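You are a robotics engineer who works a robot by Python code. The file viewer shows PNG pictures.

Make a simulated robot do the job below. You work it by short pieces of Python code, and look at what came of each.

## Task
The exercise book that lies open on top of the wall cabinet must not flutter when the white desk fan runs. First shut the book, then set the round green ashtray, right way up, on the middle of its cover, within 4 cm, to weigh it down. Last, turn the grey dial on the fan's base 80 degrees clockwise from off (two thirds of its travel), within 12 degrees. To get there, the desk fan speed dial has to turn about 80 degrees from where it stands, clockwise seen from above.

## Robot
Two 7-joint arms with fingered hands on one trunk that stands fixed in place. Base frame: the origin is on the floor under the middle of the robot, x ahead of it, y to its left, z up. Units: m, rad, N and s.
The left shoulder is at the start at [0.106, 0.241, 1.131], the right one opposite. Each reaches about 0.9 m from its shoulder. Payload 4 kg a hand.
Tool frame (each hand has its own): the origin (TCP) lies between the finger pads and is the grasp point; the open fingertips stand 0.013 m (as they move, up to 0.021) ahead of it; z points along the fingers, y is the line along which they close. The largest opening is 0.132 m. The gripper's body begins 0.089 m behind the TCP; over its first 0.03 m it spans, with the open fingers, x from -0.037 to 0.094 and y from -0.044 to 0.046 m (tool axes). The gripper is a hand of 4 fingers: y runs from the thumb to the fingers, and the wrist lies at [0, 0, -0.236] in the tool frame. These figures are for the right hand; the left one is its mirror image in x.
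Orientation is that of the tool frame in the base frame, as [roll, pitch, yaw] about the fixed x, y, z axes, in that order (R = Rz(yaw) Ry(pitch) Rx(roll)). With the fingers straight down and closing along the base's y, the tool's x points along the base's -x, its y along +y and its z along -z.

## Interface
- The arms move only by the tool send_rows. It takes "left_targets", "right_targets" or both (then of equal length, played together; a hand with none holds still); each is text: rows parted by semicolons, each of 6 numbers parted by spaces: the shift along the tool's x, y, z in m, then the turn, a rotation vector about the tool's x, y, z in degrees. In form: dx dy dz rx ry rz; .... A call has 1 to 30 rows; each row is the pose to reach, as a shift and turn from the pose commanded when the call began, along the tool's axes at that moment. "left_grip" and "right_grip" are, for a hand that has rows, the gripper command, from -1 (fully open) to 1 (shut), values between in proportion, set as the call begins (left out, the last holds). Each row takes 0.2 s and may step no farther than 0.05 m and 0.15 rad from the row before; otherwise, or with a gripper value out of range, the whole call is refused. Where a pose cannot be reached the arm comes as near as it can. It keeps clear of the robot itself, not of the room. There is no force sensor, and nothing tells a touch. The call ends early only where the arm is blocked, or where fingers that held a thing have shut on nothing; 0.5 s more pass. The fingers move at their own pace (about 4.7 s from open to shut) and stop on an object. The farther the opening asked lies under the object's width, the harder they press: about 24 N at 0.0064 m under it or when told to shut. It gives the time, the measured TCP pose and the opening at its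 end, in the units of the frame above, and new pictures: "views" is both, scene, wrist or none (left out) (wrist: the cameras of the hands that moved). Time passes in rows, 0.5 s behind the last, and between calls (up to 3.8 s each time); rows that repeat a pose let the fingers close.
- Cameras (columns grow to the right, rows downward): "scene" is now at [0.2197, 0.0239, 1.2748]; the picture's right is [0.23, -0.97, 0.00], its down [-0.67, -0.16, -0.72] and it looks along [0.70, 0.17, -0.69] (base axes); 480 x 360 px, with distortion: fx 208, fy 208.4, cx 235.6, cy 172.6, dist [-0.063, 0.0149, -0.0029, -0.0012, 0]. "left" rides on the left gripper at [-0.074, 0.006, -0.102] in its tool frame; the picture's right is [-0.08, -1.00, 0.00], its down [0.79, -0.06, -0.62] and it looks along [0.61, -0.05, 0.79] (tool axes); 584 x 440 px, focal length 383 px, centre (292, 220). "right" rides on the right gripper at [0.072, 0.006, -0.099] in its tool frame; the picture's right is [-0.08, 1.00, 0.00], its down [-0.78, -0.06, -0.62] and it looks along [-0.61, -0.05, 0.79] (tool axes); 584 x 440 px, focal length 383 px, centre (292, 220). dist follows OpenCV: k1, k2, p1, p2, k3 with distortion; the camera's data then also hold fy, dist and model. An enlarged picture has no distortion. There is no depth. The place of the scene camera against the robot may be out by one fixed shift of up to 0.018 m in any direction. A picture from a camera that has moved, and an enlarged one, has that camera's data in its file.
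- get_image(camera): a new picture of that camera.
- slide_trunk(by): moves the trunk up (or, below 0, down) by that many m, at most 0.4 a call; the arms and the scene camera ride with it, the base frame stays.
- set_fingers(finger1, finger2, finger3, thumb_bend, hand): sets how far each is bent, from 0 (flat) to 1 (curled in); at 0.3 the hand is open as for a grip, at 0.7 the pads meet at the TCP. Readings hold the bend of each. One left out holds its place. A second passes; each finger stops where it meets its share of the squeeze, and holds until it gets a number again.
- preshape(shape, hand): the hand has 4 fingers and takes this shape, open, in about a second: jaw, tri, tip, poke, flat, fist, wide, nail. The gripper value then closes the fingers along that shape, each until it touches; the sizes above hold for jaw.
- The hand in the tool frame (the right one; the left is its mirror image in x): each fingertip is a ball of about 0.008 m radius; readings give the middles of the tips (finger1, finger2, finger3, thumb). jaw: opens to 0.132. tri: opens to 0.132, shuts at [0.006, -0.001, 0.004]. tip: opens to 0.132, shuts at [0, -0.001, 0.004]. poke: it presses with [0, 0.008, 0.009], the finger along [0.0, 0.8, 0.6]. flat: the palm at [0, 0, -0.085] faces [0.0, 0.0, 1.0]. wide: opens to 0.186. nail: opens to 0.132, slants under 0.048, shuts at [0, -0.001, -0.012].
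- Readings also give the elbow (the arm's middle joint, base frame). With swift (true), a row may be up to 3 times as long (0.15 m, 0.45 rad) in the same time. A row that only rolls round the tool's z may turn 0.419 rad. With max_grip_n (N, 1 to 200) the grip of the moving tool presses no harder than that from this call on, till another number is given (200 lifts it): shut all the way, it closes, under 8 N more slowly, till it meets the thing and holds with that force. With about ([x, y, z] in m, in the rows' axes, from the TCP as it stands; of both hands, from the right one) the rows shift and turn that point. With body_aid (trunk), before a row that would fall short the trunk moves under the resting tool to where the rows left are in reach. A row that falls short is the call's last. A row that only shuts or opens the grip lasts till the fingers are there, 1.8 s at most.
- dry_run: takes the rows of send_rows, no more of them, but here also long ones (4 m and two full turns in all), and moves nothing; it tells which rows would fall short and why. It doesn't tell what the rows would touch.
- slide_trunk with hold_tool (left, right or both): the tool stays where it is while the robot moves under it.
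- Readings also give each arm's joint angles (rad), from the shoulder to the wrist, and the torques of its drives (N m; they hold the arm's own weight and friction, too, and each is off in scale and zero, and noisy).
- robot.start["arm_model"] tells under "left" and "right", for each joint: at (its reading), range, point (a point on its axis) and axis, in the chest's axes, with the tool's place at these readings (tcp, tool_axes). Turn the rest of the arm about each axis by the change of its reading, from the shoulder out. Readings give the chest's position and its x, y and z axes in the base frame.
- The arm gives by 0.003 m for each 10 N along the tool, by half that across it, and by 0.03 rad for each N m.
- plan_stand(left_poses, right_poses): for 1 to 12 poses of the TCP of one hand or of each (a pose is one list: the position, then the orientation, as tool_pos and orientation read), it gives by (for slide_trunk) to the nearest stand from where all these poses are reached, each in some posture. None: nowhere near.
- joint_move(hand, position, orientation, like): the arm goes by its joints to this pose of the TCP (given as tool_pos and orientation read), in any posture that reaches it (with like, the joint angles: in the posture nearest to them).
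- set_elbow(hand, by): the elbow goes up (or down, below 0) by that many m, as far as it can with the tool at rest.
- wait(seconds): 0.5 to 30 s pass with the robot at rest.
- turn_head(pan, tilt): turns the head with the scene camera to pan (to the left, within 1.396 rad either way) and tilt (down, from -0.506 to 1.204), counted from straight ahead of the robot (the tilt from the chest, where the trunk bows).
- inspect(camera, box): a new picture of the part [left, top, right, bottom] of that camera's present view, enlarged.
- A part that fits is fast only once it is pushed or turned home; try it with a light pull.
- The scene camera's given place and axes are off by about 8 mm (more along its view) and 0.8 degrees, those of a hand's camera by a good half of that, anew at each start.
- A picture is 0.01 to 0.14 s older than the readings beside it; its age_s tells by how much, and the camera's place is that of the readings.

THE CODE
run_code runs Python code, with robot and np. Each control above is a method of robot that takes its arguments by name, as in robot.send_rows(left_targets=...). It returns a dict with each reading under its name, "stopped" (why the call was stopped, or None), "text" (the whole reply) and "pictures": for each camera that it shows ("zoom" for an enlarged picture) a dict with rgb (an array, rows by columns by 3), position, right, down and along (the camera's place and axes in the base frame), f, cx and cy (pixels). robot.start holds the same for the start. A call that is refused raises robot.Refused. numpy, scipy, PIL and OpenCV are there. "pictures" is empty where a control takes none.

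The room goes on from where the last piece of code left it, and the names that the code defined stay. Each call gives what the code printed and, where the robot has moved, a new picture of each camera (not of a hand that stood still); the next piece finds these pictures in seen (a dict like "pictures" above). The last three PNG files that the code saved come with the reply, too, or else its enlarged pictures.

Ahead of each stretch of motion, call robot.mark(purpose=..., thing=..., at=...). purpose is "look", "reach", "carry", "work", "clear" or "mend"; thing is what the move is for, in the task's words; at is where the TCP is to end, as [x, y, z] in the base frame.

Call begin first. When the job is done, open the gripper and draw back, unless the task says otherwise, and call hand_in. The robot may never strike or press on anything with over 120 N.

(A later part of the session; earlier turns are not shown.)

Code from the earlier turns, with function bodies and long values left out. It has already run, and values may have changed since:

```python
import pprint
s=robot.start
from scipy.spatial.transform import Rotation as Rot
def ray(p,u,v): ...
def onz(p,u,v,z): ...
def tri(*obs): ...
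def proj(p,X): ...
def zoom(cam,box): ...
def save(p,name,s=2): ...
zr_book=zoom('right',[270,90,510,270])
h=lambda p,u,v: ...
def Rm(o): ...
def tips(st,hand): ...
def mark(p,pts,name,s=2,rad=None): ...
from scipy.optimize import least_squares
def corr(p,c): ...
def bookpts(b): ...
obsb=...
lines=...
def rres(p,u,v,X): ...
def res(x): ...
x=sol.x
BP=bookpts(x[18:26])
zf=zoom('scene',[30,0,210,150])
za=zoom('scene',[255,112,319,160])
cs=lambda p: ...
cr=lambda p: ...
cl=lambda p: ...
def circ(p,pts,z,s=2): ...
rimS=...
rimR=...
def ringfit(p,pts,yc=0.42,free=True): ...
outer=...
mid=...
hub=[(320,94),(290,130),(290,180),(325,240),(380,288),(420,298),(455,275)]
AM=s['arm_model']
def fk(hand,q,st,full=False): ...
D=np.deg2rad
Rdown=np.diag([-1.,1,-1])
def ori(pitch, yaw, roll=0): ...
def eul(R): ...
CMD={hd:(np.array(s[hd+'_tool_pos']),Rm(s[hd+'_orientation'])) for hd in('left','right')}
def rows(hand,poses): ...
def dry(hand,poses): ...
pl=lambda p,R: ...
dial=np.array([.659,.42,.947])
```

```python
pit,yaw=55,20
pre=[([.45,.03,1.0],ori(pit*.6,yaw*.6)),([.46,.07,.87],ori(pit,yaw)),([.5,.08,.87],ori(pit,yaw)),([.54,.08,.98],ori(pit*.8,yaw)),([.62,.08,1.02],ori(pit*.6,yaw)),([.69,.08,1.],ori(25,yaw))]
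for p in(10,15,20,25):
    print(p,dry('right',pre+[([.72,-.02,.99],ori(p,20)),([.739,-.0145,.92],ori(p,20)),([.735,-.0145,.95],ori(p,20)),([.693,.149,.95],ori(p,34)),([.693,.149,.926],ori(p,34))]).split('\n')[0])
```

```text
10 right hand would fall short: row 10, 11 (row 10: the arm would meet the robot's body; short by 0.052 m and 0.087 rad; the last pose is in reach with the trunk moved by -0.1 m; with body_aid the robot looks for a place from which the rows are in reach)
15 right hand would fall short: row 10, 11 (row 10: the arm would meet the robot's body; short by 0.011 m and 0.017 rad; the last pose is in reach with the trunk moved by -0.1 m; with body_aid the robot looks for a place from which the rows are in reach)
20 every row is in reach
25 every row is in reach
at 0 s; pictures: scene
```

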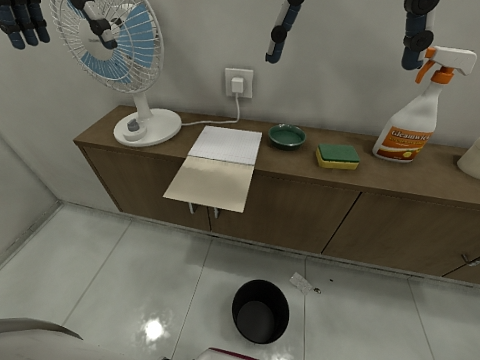

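```python
from scipy.interpolate import PchipInterpolator, CubicSpline
def path(W,step=.04,astep=.12,off=None,ramp=.25,nmin=3):
    # W: rows of x y z pitch yaw roll (point 'off' in the tool); returns smooth timed poses
    W=np.array(W,float);off=np.zeros(3) if off is None else np.array(off)
    d=np.sqrt(np.linalg.norm(np.diff(W[:,:3],axis=0),axis=1)**2+(np.linalg.norm(np.diff(W[:,3:],axis=0),axis=1)*.001)**2)
    t=np.r_[0,np.cumsum(d)];f=PchipInterpolator(t,W)
    def pose(u):
        w=f(u);R=ori(*w[3:]);return w[:3]-R@off,R
    U=np.linspace(0,t[-1],400);P=[pose(u) for u in U]
    c=np.r_[0,np.cumsum([max(np.linalg.norm(b[0]-a[0])/step,Rot.from_matrix(a[1].T@b[1]).magnitude()/astep) for a,b in zip(P,P[1:])])]
    n=max(nmin,int(np.ceil(c[-1]/(1-ramp))))
    T=np.linspace(0,1,1001);v=np.minimum(1,np.minimum(T,1-T)/ramp);S=np.cumsum(v);S/=S[-1]
    return [pose(np.interp(np.interp(k/n,T,S)*c[-1],c,U)) for k in range(1,n+1)]
LOG=[]
def go(hand,poses,grip=None,**kw):
    global ST
    a={hand+'_targets':rows(hand,poses)};a.update(kw)
    if grip is not None:a[hand+'_grip']=grip
    r=robot.send_rows(**a);ST=r;LOG.append(r)
    p=np.array(r[hand+'_tool_pos']);R=Rm(r[hand+'_orientation'])
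    e=p-poses[-1][0];ea=Rot.from_matrix(R.T@poses[-1][1]).magnitude()
    print('t',r['time'],'stopped',r['stopped'],'pos',p,'err',e,round(ea,4),'open',r[hand+'_opening'],'q',r[hand+'_joint angles'],'elbow',r[hand+'_elbow'],'chest',r['chest position'])
    if r['stopped'] or np.linalg.norm(e)>.008: print(r['text']);CMD[hand]=(p,R)
    else: CMD[hand]=(np.array(poses[-1][0]),poses[-1][1])
    return r
F3=np.array([-.023,.074,.005])
p0=CMD['right'][0]+CMD['right'][1]@F3
W=[[*p0,0,0,0],[.475,.075,1.04,28,10,0],[.437,.12,.915,50,18,0],[.45,.138,.87,55,20,0],[.494,.145,.862,55,20,0]]
P=path(W,step=.043,off=F3)
print(len(P),dry('right',P))
for p,R in P: print(p+R@F3)
```

```text
14 every row is in reach
right fingertips at the last pose, as now bent (base frame): [[0.469, 0.135, 0.824], [0.481, 0.14, 0.843], [0.494, 0.144, 0.862], [0.531, 0.0, 0.844]]
[0.5199 0.0337 1.1923]
[0.5155 0.0372 1.1773]
[0.5082 0.0433 1.1522]
[0.4983 0.0521 1.1183]
[0.4879 0.062  1.0832]
[0.4774 0.0725 1.048 ]
[0.4658 0.0835 1.0137]
[0.4526 0.0951 0.9808]
[0.4412 0.1081 0.9461]
[0.4373 0.1222 0.9092]
[0.446  0.1353 0.875 ]
[0.4706 0.1429 0.8637]
[0.4882 0.1447 0.8621]
[0.494 0.145 0.862]
at 0 s; pictures: scene
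```

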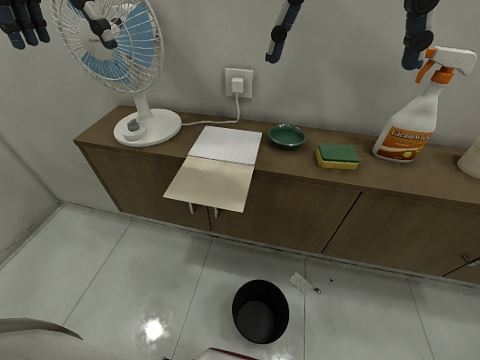

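```python
robot.mark(purpose='reach',thing='cover of the exercise book',at=[float(v) for v in P[-1][0]])
r=go('right',P,views='both')
```

```text
t 3.4 stopped None pos [0.5027 0.0691 0.8454] err [-0.0004 -0.0004 -0.0006] 0.0052 open 0.1319 q [2.213, -0.215, 0.759, 2.194, -2.649, -1.276, 0.983] elbow [0.4166, -0.1494, 1.2465] chest [0.0871, 0.0001, 1.1336]
at 3 s; pictures: scene, right
```

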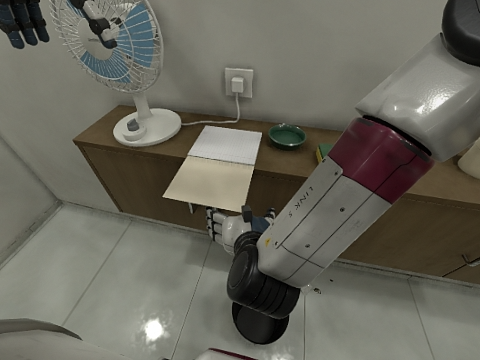

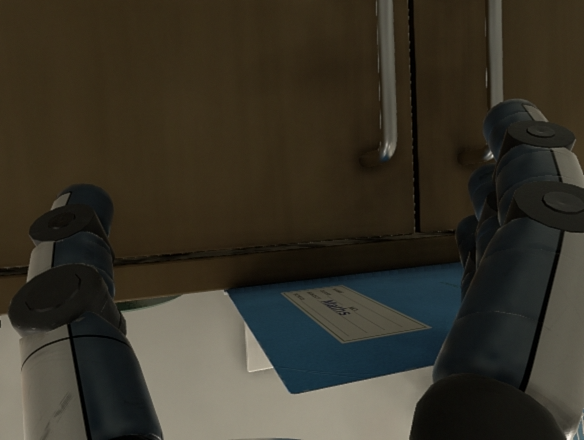

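```python
S1=r['pictures'];ST1=r
zs1=zoom('scene',[150,140,290,245]);zr1=zoom('right',[190,230,470,440])
mark(cs(zs1),list(BP.values())+list(tips(r,'right')),'a.png');mark(cr(zr1),list(BP.values()),'b.png')
```

```text
at 3 s; pictures: a.png, b.png
```

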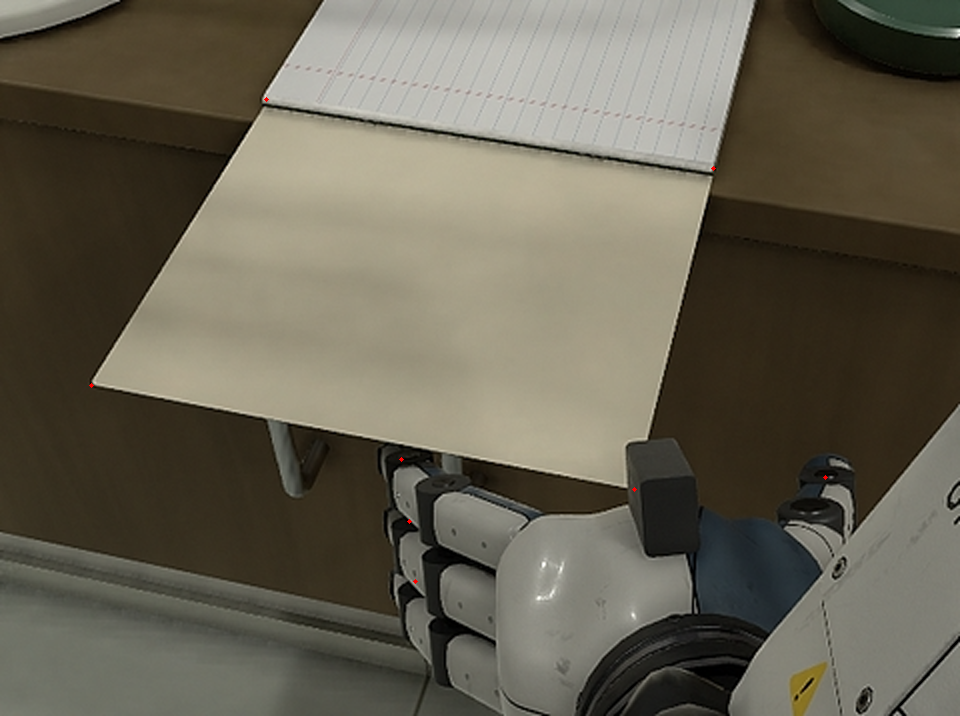

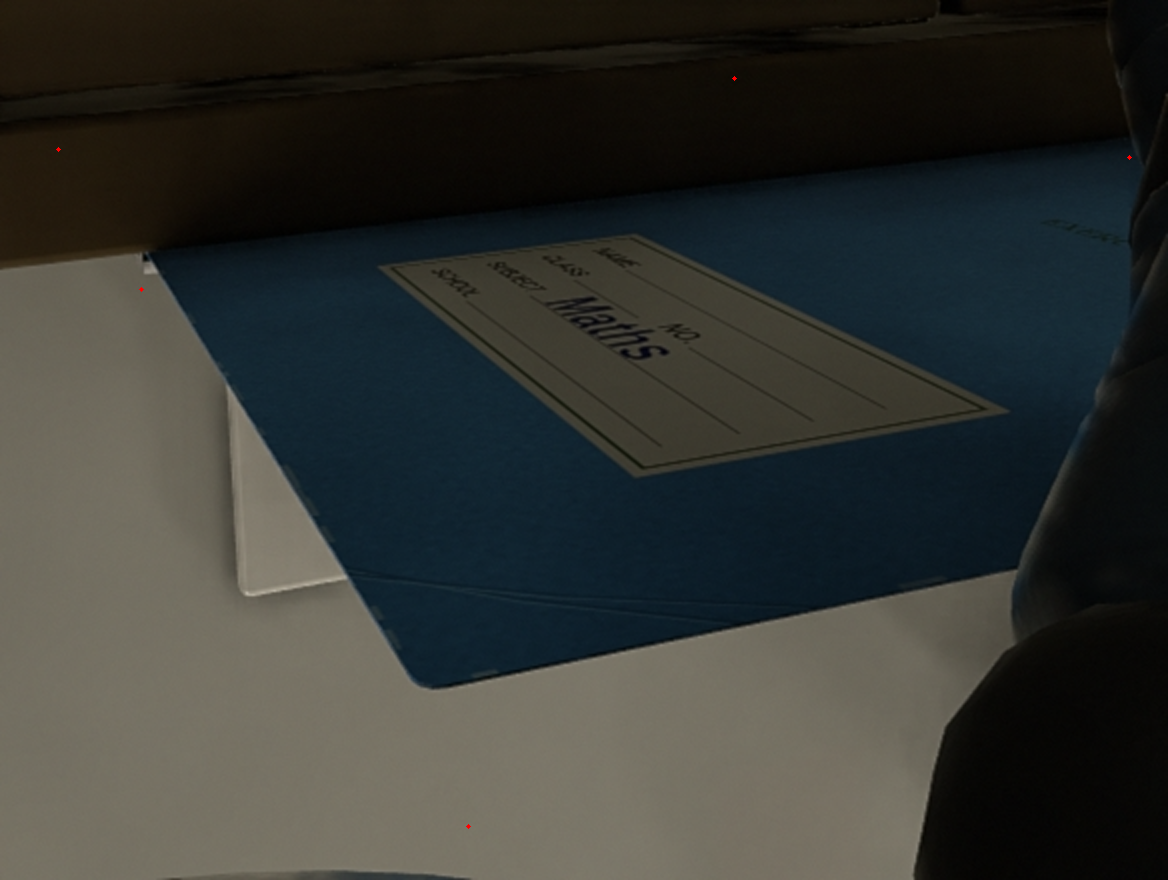

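```python
T1=tips(ST1,'right')
obsb+= [('right',zr1,421,692,'cr'),('right',zr1,144,275,'sr'),('scene',zs1,91,384,'cl'),('scene',zs1,264,99,'sl'),('scene',zs1,714,169,'sr')]
lines+=[('right',zr1,1015,569,'cr','cl')]
sol=least_squares(res,x);x=sol.x
CAL=dict(scene=x[:6],right=x[6:12],left=x[12:18]);print(CAL,x[18:],sol.cost)
BP=bookpts(x[18:26]);pprint.pprint(BP)
for u,v in((0,268),(140,251),(1100,140)):
    o,d=ray(cr(zr1),u/2,v/2);print('edge',o+d*(x[18]-.009-o[0])/d[0])
pR,RR=np.array(ST1['right_tool_pos']),Rm(ST1['right_orientation'])
for u,v in((650,440),(668,478),(670,555)):
    o,d=ray(cs(zs1),u/2,v/2);ot=RR.T@(o-pR);dt=RR.T@d;print([ot+dt*(X-ot[0])/dt[0] for X in(-.04,-.06,-.08,-.1)])
for z in(.92,.925,.93,.935): print(z,circ(cs(za),rimS,z),circ(cr(zr_book),rimR,z))
mark(cs(zs1),list(BP.values())+list(T1)+[pR+RR@[-.072,.006,-.099],pR+RR@[.072,.006,-.099]],'a.png');mark(cr(zr1),list(BP.values()),'b.png')
```

```text
{'scene': array([ 0.0078,  0.0079,  0.01  , -0.0042,  0.0077,  0.0019]), 'right': array([ 0.0015,  0.0025, -0.0071,  0.0004,  0.002 , -0.0024]), 'left': array([ 0.0004, -0.0041, -0.0021,  0.0054,  0.0026, -0.0041])} [ 0.6203  0.0584  0.9051  0.0016  0.182   0.1502  0.1472 -0.0041] 12.96558933573658
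{'cl': array([0.4728, 0.2402, 0.901 ]),
 'cr': array([0.4731, 0.0582, 0.901 ]),
 'fl': array([0.7702, 0.2407, 0.9051]),
 'fr': array([0.7705, 0.0587, 0.9051]),
 'sl': array([0.62  , 0.2405, 0.9051]),
 'sr': array([0.6203, 0.0584, 0.9051])}
edge [0.6113 0.0377 0.8999]
edge [0.6113 0.0576 0.9   ]
edge [0.6113 0.228  0.9014]
[array([-0.04  , -0.0071, -0.05  ]), array([-0.06  ,  0.0004, -0.1101]), array([-0.08  ,  0.0079, -0.1702]), array([-0.1   ,  0.0154, -0.2303])]
[array([-0.04  , -0.0071, -0.0857]), array([-0.06  ,  0.0004, -0.1406]), array([-0.08  ,  0.0079, -0.1956]), array([-0.1   ,  0.0154, -0.2506])]
[array([-0.04  ,  0.0011, -0.1406]), array([-0.06  ,  0.0074, -0.1877]), array([-0.08  ,  0.0137, -0.2347]), array([-0.1   ,  0.02  , -0.2818])]
0.92 [ 0.7592 -0.0159  0.0553  0.0004] [ 0.7509 -0.0135  0.0537  0.0007]
0.925 [ 0.7514 -0.0154  0.0545  0.0004] [ 0.7467 -0.0138  0.053   0.0007]
0.93 [ 0.7436 -0.0149  0.0537  0.0004] [ 0.7424 -0.014   0.0524  0.0007]
0.935 [ 0.7357 -0.0145  0.0529  0.0004] [ 0.7382 -0.0143  0.0517  0.0007]
at 3 s; pictures: a.png, b.png
```

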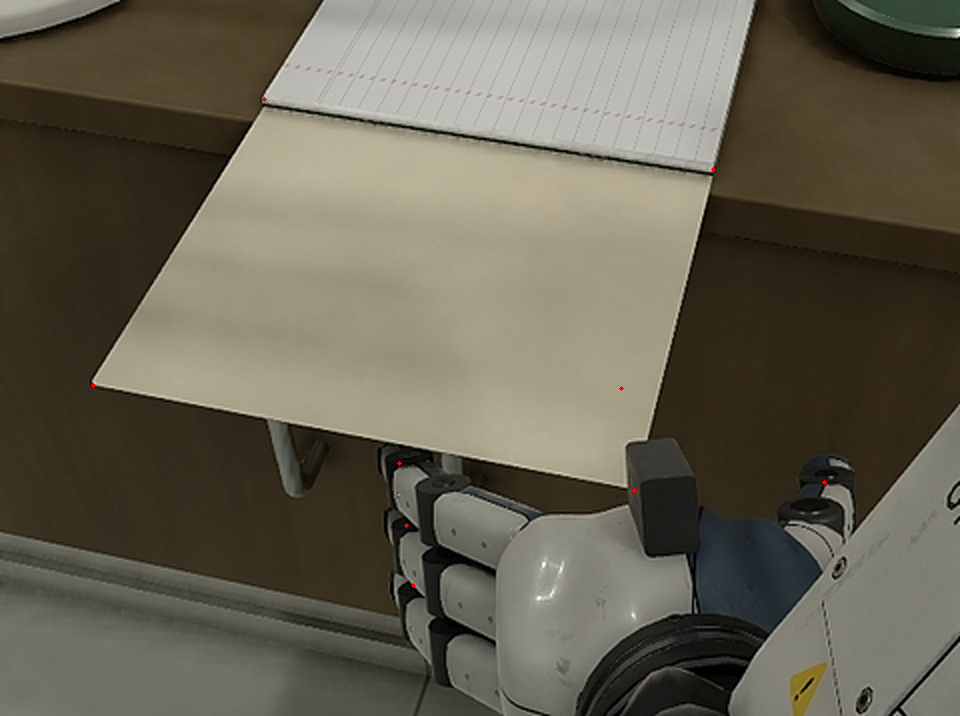

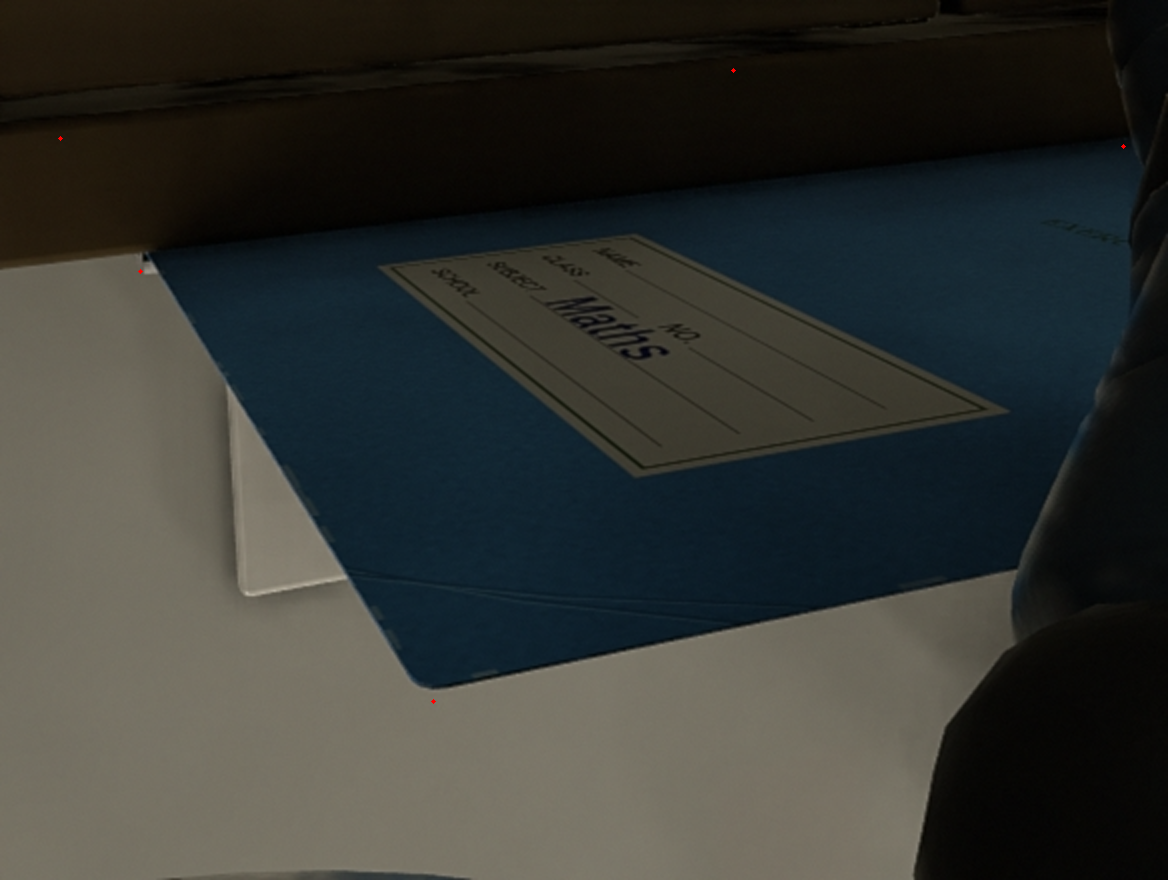

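```python
def arc(phi,r=.122): return [.62-r*np.cos(D(phi)),.145,.903+r*np.sin(D(phi))]
W=[[.494,.145,.862,55,20,0]]+[[*arc(f,.125 if f<1 else .122),np.interp(f,[35,130],[55,26]),20,0] for f in range(0,131,10)]
P=path(W,step=.022,off=F3,ramp=.18)
t=dry('right',P);print(len(P),t)
if 'every row' in t:
    robot.mark(purpose='work',thing='cover of the exercise book',at=[float(v) for v in P[-1][0]])
    r=go('right',P,views='both')
```

```text
18 every row is in reach
right fingertips at the last pose, as now bent (base frame): [[0.659, 0.131, 0.976], [0.678, 0.138, 0.986], [0.698, 0.145, 0.997], [0.729, -0.003, 0.988]]
t 7.3 stopped None pos [0.7017 0.0672 0.9904] err [-0.0005 -0.0004 -0.0005] 0.0036 open 0.1319 q [2.309, -0.024, 0.956, 1.243, -1.173, -0.894, -0.785] elbow [0.4113, -0.2077, 1.2867] chest [0.0864, -0.0006, 1.1354]
at 7 s; pictures: scene, right
```

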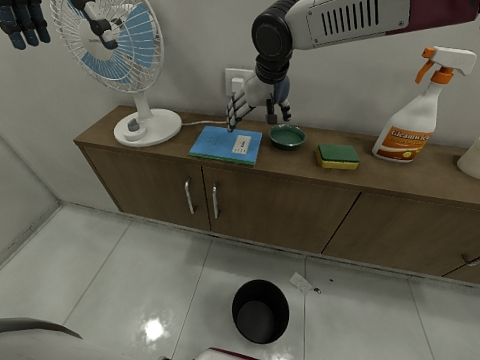

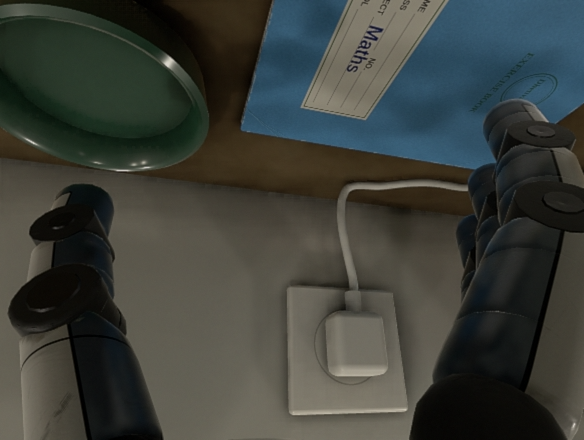

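```python
S2=r['pictures'];ST2=r
zs2=zoom('scene',[180,100,320,205]);zr2=zoom('right',[0,0,292,220])
def ring(c,R,n=36): return [np.array(c)+R*np.array([np.cos(a),np.sin(a),0]) for a in np.linspace(0,2*np.pi,n,endpoint=False)]
mark(cs(zs2),[BP[k] for k in('fl','fr','sl','sr')]+ring([.742,-.0143,.931],.053),'a.png');mark(cr(zr2),[BP[k] for k in('fl','fr','sl','sr')]+ring([.742,-.0143,.931],.053),'b.png')
```

```text
at 7 s; pictures: a.png, b.png
```

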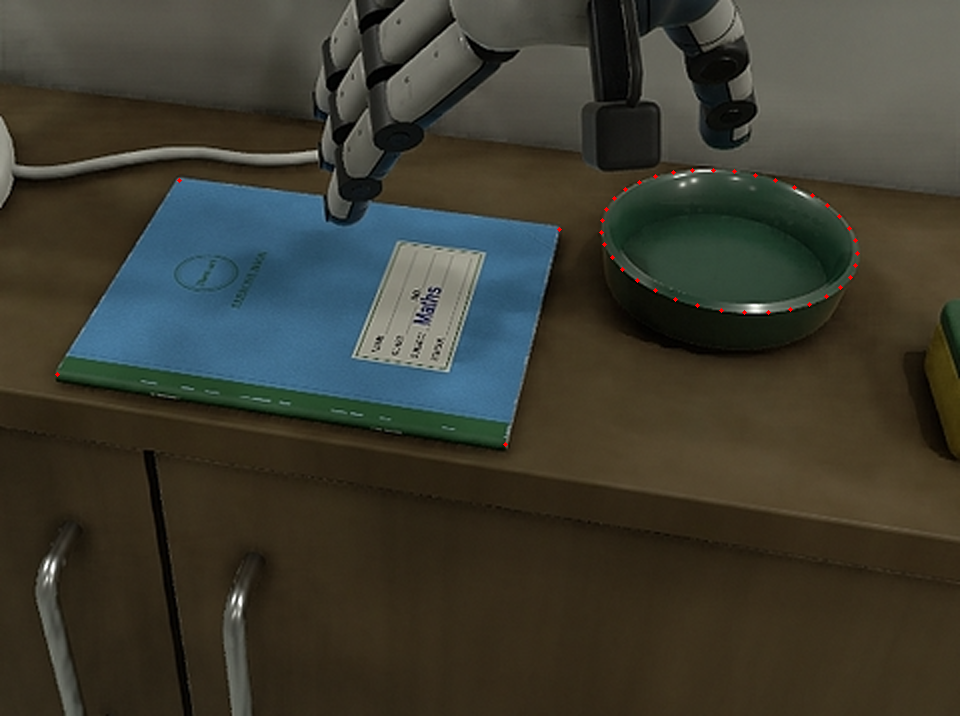

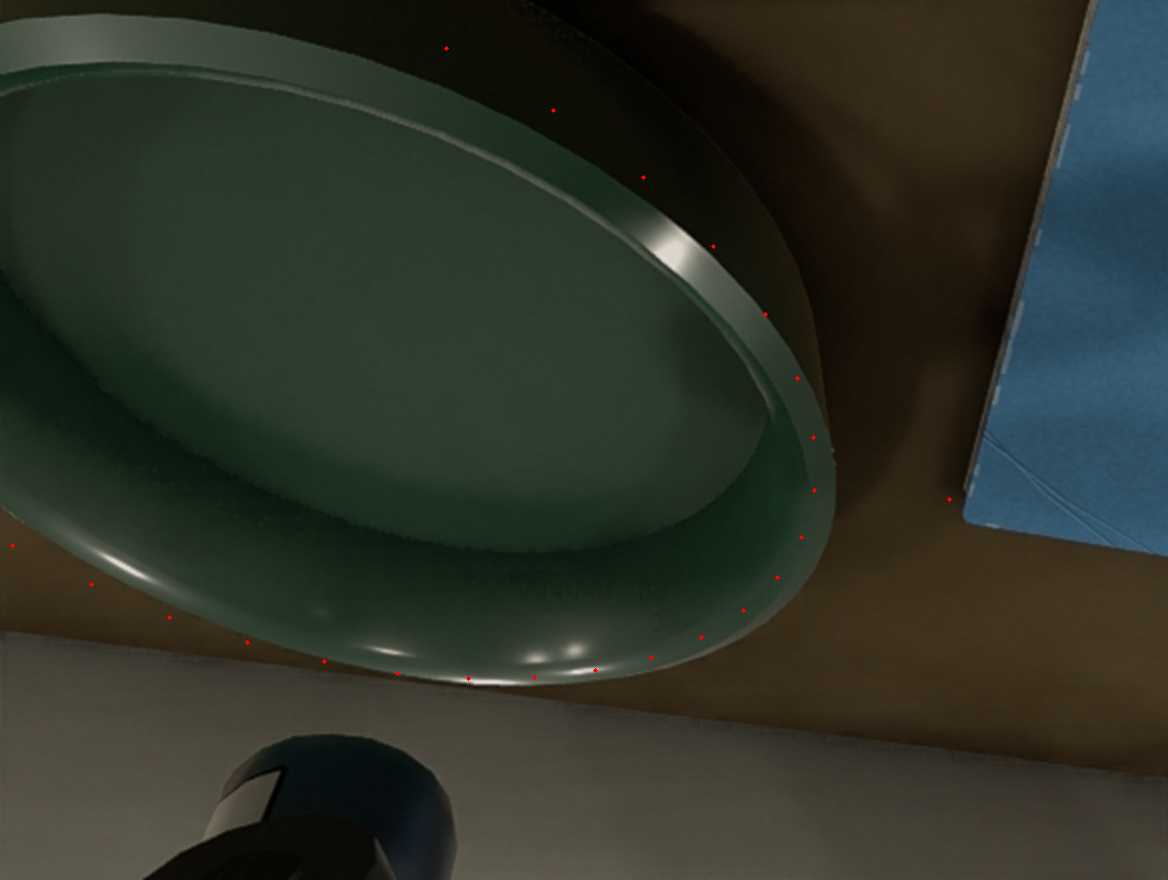

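```python
rim2=[(5,23),(100,13),(250,33),(400,73),(550,143),(690,228),(790,345),(835,480),(810,580),(720,650),(600,680),(480,686),(330,660),(180,608),(5,512)]
rings=[('scene',za,rimS),('right',zr_book,rimR),('right',zr2,rim2)]
obsb+=[('right',zr2,961,520,'fr')]
T2=tips(ST2,'right')
def res2(x):
    r=list(res(x[:26]));C=dict(scene=x[:6],right=x[6:12],left=x[12:18])
    for c,p,pts in rings:
        q=corr(p,C[c])
        for u,v in pts: r.append((np.linalg.norm(onz(q,u/2,v/2,x[28])[:2]-x[26:28])-x[29])/.001)
    return np.array(r)
sol=least_squares(res2,np.r_[x[:26],.742,-.014,.931,.053]);x=sol.x
CAL=dict(scene=x[:6],right=x[6:12],left=x[12:18]);print(CAL,x[18:],sol.cost)
print(np.round(sol.fun,1))
BP=bookpts(x[18:26]);pprint.pprint(BP)
for z in(.925,.93,.935,.94): print(z,circ(cs(za),rimS,z),circ(cr(zr_book),rimR,z),circ(cr(zr2),rim2,z),circ(zr2,rim2,z))
mark(cs(zs2),[BP[k] for k in('fl','fr','sl','sr')]+ring(x[26:29],x[29])+list(T2),'a.png');mark(cr(zr2),[BP[k] for k in('fl','fr','sl','sr')]+ring(x[26:29],x[29])+list(T2),'b.png')
mark(cr(S2['right']),list(T2),'c.png',rad=.008)
```

```text
{'scene': array([ 0.0091,  0.0071,  0.0107, -0.0056,  0.0033,  0.002 ]), 'right': array([ 0.0025,  0.    , -0.0135, -0.0073, -0.0003, -0.0076]), 'left': array([ 0.0001, -0.0033, -0.0023,  0.0045,  0.0031, -0.0046])} [ 0.6193  0.0592  0.9058  0.0041  0.182   0.1513  0.1466 -0.0036  0.7473
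 -0.0134  0.9269  0.0538] 26.711279263762457
[ 0.7  0.5  0.8 -0.6  0.4  0.2  0.8  0.  -4.5 -1.5 -0.1 -1.5  0.  -1.1
 -0.8  0.9  0.6 -0.9 -0.2  0.1 -0.3 -0.1  0.  -0.3  0.3 -0.3 -0.4 -0.3
  0.4  0.2 -0.   0.  -0.1 -0.1 -0.7  1.   0.5 -0.6  0.4  0.5 -0.4  0.6
 -0.4 -0.2 -0.4  0.4  0.1  0.5  0.1 -0.3 -0.1 -0.   0.1 -0.   0.2 -0.2
  0.1  0.4 -0.2  0.1 -0.5  0.3  0.1  0.9 -0.2 -0.1 -0.3  0.3  0.4  0.
  0.9 -0.6 -0.1 -0.3 -0.2 -0.2  0.3 -0.1  0.1  0.2  0.1 -0.2 -0.  -0.2
 -0.3 -1.2 -0.2 -0.   0.1  0.7 -1.1  0.3 -0.1 -0.6 -0.   0.3  1.   0.2
  0.1 -0.1  0.4  0.2  0.1  0.1  0.1  0.1  0.8  1.   0.8 -0.6 -1.  -0.3
  0.7  0.4 -0.3 -0.6 -1.  -0.3 -0.1 -0.6 -0.4 -0.6  0.7  0.2 -0.2  0.3
  0.2 -0.3  0.7  0.1 -0.6 -0.6]
{'cl': array([0.4719, 0.2406, 0.9022]),
 'cr': array([0.4726, 0.0585, 0.9022]),
 'fl': array([0.7698, 0.2418, 0.9058]),
 'fr': array([0.7706, 0.0598, 0.9058]),
 'sl': array([0.6185, 0.2412, 0.9058]),
 'sr': array([0.6193, 0.0592, 0.9058])}
0.925 [ 0.7504 -0.0138  0.0542  0.0003] [ 0.7487 -0.0134  0.054   0.0007] [ 0.7499 -0.0137  0.0544  0.0004] [ 0.7512 -0.0093  0.0508  0.0004]
0.93 [ 0.7426 -0.0133  0.0534  0.0003] [ 0.7444 -0.0136  0.0533  0.0007] [ 0.7436 -0.0119  0.0523  0.0003] [ 0.745  -0.0075  0.0487  0.0003]
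0.935 [ 0.7348 -0.0129  0.0526  0.0003] [ 0.7401 -0.0138  0.0526  0.0007] [ 0.7373 -0.01    0.0502  0.0003] [ 0.7388 -0.0057  0.0467  0.0003]
0.94 [ 0.727  -0.0125  0.0518  0.0003] [ 0.7358 -0.0141  0.0519  0.0007] [ 0.731  -0.0082  0.0481  0.0003] [ 0.7327 -0.0039  0.0446  0.0003]
at 7 s; pictures: a.png, b.png, c.png
```

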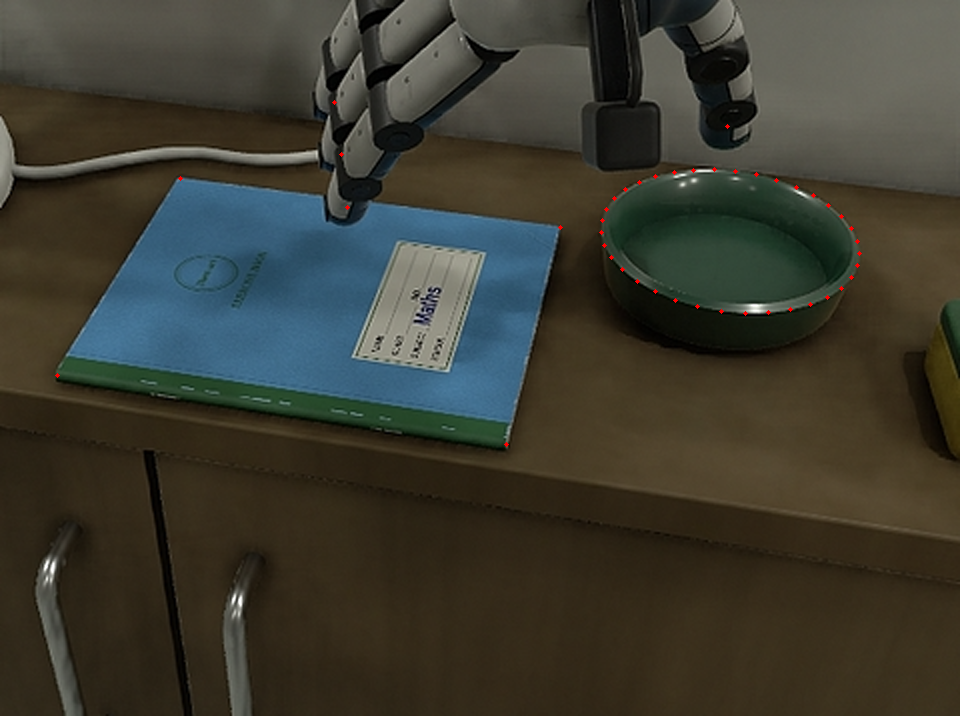

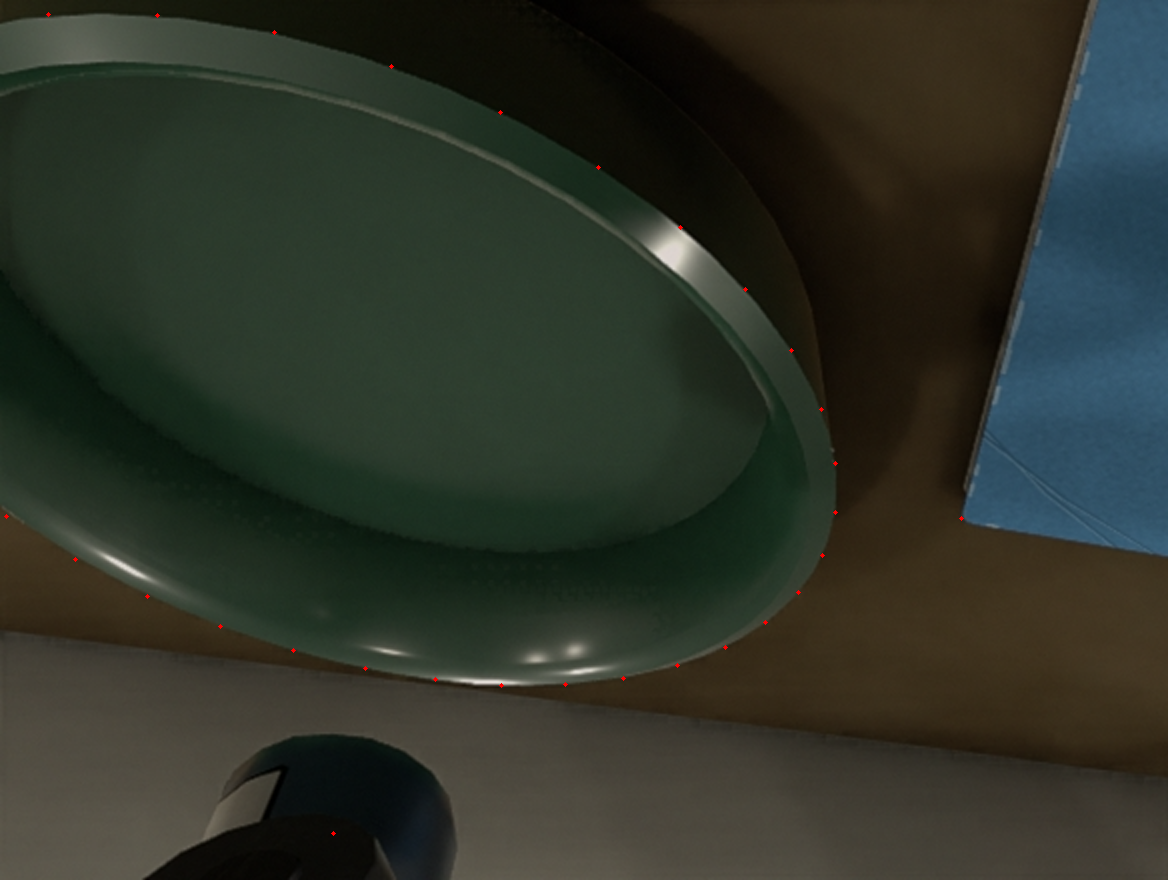

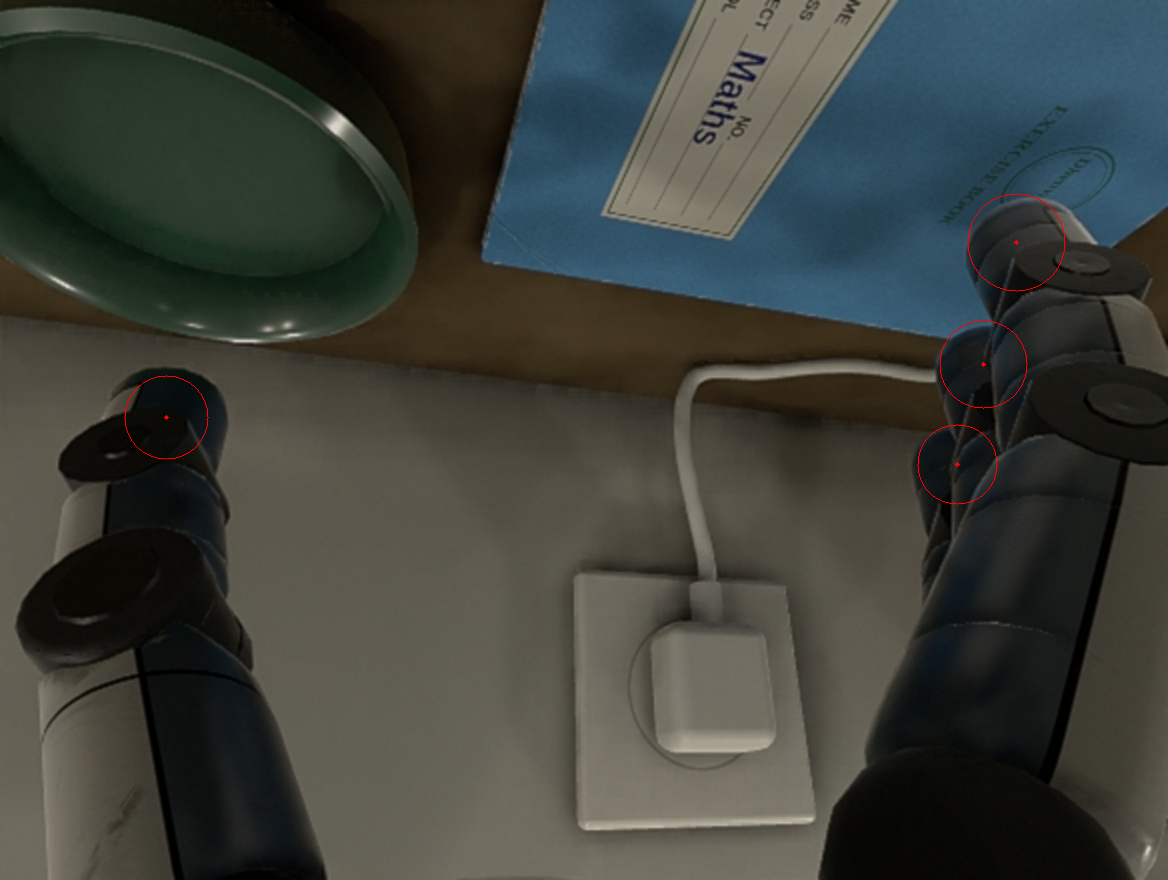

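```python
def res3(x):
    r=res2(x);r[8]*=.25;r[14]*=.25;return r
sol=least_squares(res3,x);x=sol.x
CAL=dict(scene=x[:6],right=x[6:12],left=x[12:18]);print(CAL,x[18:],sol.cost)
BP=bookpts(x[18:26]);BC=(BP['fl']+BP['sr'])/2;print(BC)
for u,v in((0,268),(140,251),(1100,140)):
    o,d=ray(cr(zr1),u/2,v/2);print('edge',o+d*(x[18]-.009-o[0])/d[0])
A=x[26:29].copy()
for p in(10,12,14,16):
  for yw in(35,50,65):
    print(p,yw,dry('right',[([.74,-.015,.97],ori(p,20)),([A[0],A[1],.92],ori(p,20)),([.742,-.013,.95],ori(p,20)),([.693,.147,.95],ori(p,yw)),([.693,.147,.926],ori(p,yw))]).split('\n')[0][:130])
```

```text
{'scene': array([ 0.0076,  0.0077,  0.0093, -0.0051,  0.0072,  0.0032]), 'right': array([ 0.0027,  0.001 , -0.0169, -0.0043, -0.0041, -0.0082]), 'left': array([ 0.0005, -0.0021, -0.0046,  0.0025,  0.0013, -0.0036])} [ 0.6178  0.058   0.9066  0.0016  0.1821  0.1513  0.1466 -0.0032  0.745
 -0.0149  0.9285  0.0538] 14.307477551152738
[0.6933 0.1492 0.9066]
edge [0.6088 0.0348 0.901 ]
edge [0.6088 0.0553 0.901 ]
edge [0.6088 0.2301 0.9015]
10 35 right hand would fall short: row 4, 5 (row 4: the arm would meet the robot's body; short by 0.059 m and 0.105 rad; the last pose i
10 50 right hand would fall short: row 4, 5 (row 4: the arm would meet the robot's body; short by 0.054 m and 0.175 rad; the last pose i
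10 65 right hand would fall short: row 4, 5 (row 4: the arm would meet the robot's body; short by 0.055 m and 0.262 rad; the last pose i
12 35 right hand would fall short: row 4, 5 (row 4: the arm would meet the robot's body; short by 0.038 m and 0.07 rad; the last pose is
12 50 right hand would fall short: row 4, 5 (row 4: the arm would meet the robot's body; short by 0.033 m and 0.105 rad; the last pose i
12 65 right hand would fall short: row 4, 5 (row 4: the arm would meet the robot's body; short by 0.036 m and 0.175 rad; the last pose i
14 35 right hand would fall short: row 4, 5 (row 4: the arm would meet the robot's body; short by 0.02 m and 0.035 rad; the last pose is
14 50 right hand would fall short: row 4, 5 (row 4: the arm would meet the robot's body; short by 0.015 m and 0.052 rad; the last pose i
14 65 right hand would fall short: row 4, 5 (row 4: the arm would meet the robot's body; short by 0.019 m and 0.087 rad; the last pose i
16 35 every row is in reach
16 50 every row is in reach
16 65 right hand would fall short: row 4 (row 4: the arm would meet the robot's body; short by 0.006 m and 0.035 rad; another posture of
at 7 s; pictures: scene
```

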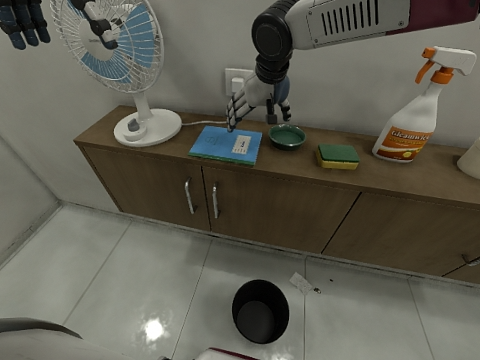

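```python
G=np.array([0,0,.0098])
p0=CMD['right'][0]+CMD['right'][1]@G
W=[[*p0,26,20,0],[.728,.012,.978,20,23,0],[.742,-.0145,.955,17,25,0],[.745,-.0145,.92,17,25,0]]
P=path(W,step=.025,off=G,ramp=.3)
t=dry('right',P);print(len(P),t)
if 'every row' in t:
    robot.mark(purpose='reach',thing='round green ashtray',at=[float(v) for v in P[-1][0]])
    r=go('right',P,views='both')
    z=zoom('scene',[245,100,335,168]);mark(cs(z),tips(r,'right'),'a.png')
    mark(cr(r['pictures']['right']),ring(A,.0538),'b.png')
```

```text
8 every row is in reach
right fingertips at the last pose, as now bent (base frame): [[0.692, 0.042, 0.918], [0.712, 0.052, 0.925], [0.732, 0.061, 0.932], [0.775, -0.084, 0.926]]
t 9.4 stopped None pos [ 0.7426 -0.0165  0.9301] err [ 0.0002 -0.0008  0.0007] 0.0061 open 0.1319 q [2.115, 0.072, 0.976, 1.018, -1.087, -1.019, -1.197] elbow [0.4358, -0.2418, 1.2258] chest [0.0869, 0.0001, 1.1347]
at 9 s; pictures: scene, right, a.png, b.png
```

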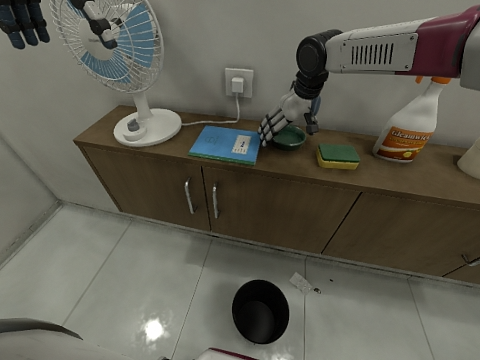

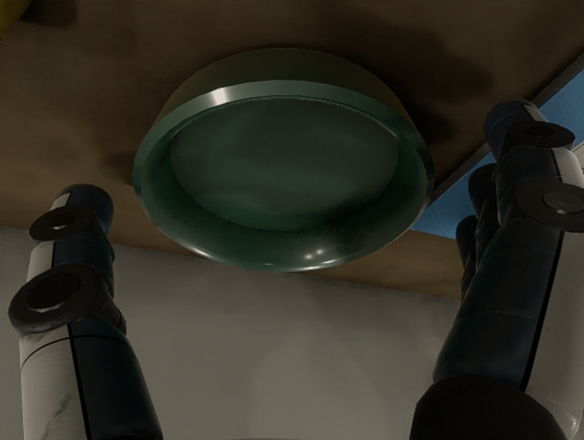

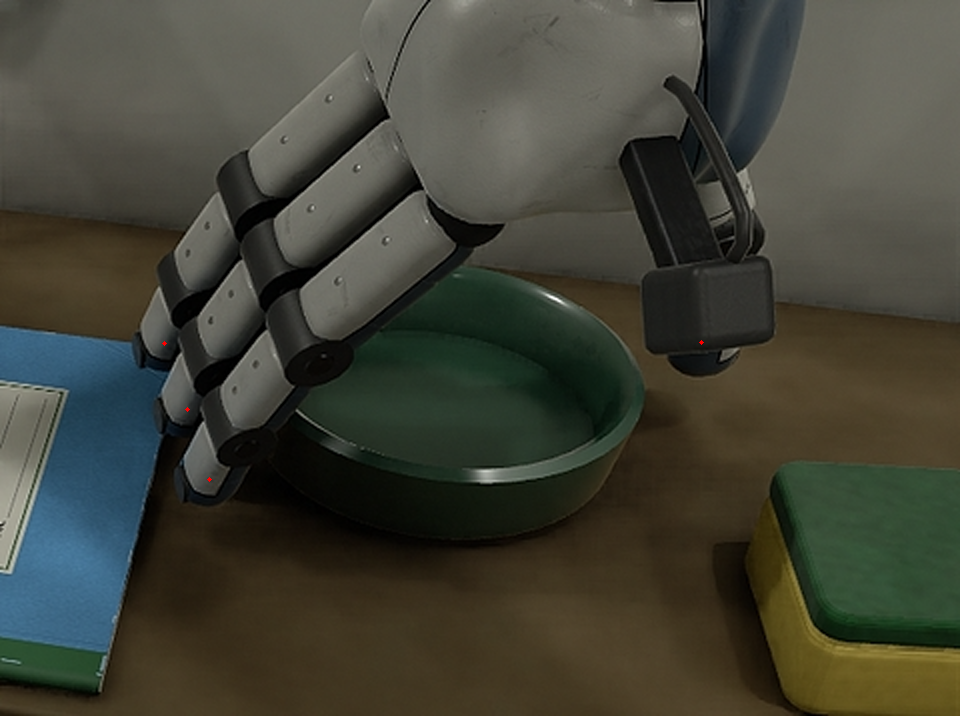

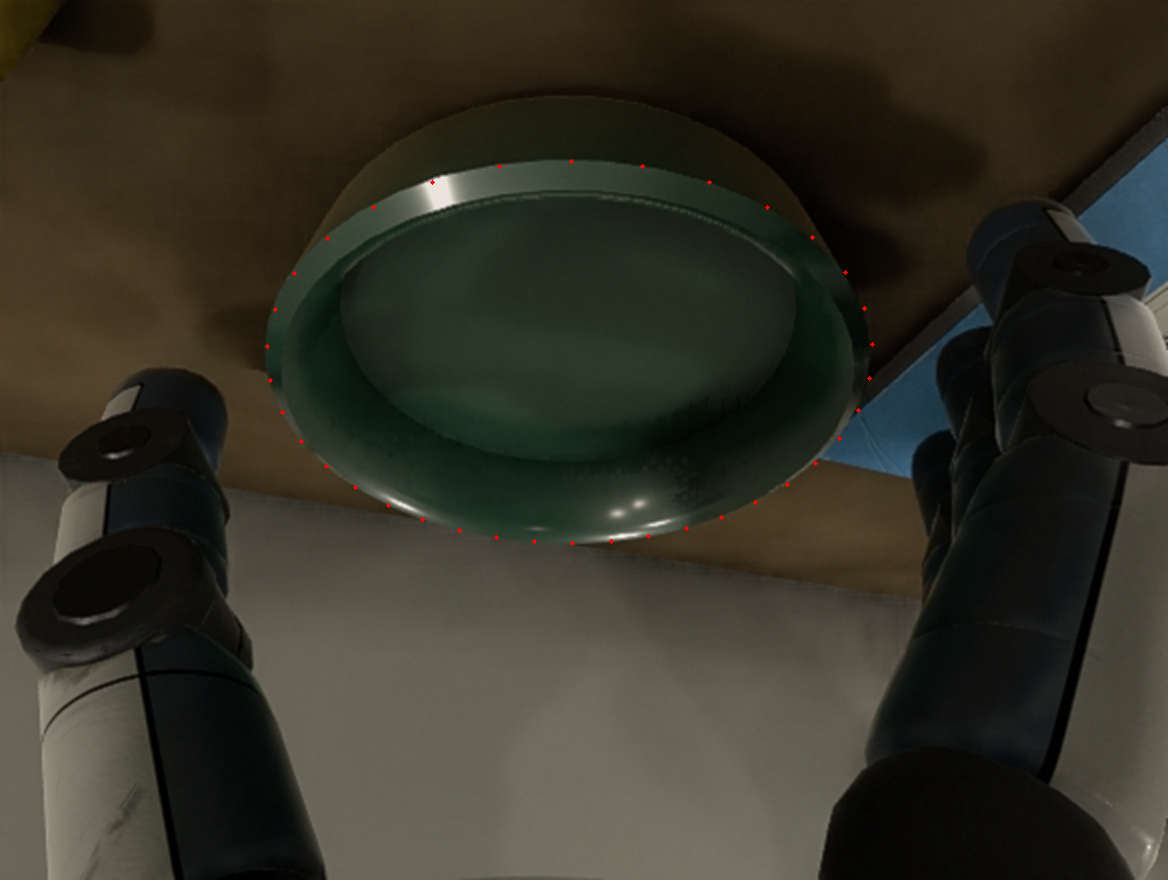

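```python
p,R=CMD['right']
P=[(p+[0,0,-.002*min(1,k/3)],R) for k in range(1,7)]
robot.mark(purpose='reach',thing='round green ashtray',at=[float(v) for v in P[-1][0]])
r=go('right',P,grip=1,views='both')
print(r['right_fingertips'],r['right_bend'],tips(r,'right'))
z=zoom('scene',[245,100,335,168]);mark(cs(z),tips(r,'right'),'a.png')
g=robot.get_image(camera='right');print(g.keys());GR0=g['pictures']['right']
mark(cr(GR0),ring(A,.0538),'b.png')
```

```text
t 12.8 stopped None pos [ 0.7416 -0.0166  0.9297] err [-0.0008 -0.0009  0.0023] 0.0091 open 0.0883 q [2.117, 0.079, 0.976, 1.026, -1.089, -1.011, -1.196] elbow [0.4388, -0.241, 1.2259] chest [0.0864, -0.0, 1.1347]
[[0.0233, 0.0501, 0.0056], [-0.0006, 0.0568, 0.0052], [-0.0236, 0.0471, 0.0052], [-0.0006, -0.0603, 0.0035]] [0.45, 0.4, 0.46, 0.42] [[ 0.7019  0.0202  0.9175]
 [ 0.7196  0.0358  0.9251]
 [ 0.7436  0.0363  0.932 ]
 [ 0.7685 -0.0706  0.9263]]
dict_keys(['stopped', 'text', 'taken', 'pictures'])
at 13 s; pictures: scene, right, a.png, b.png
```

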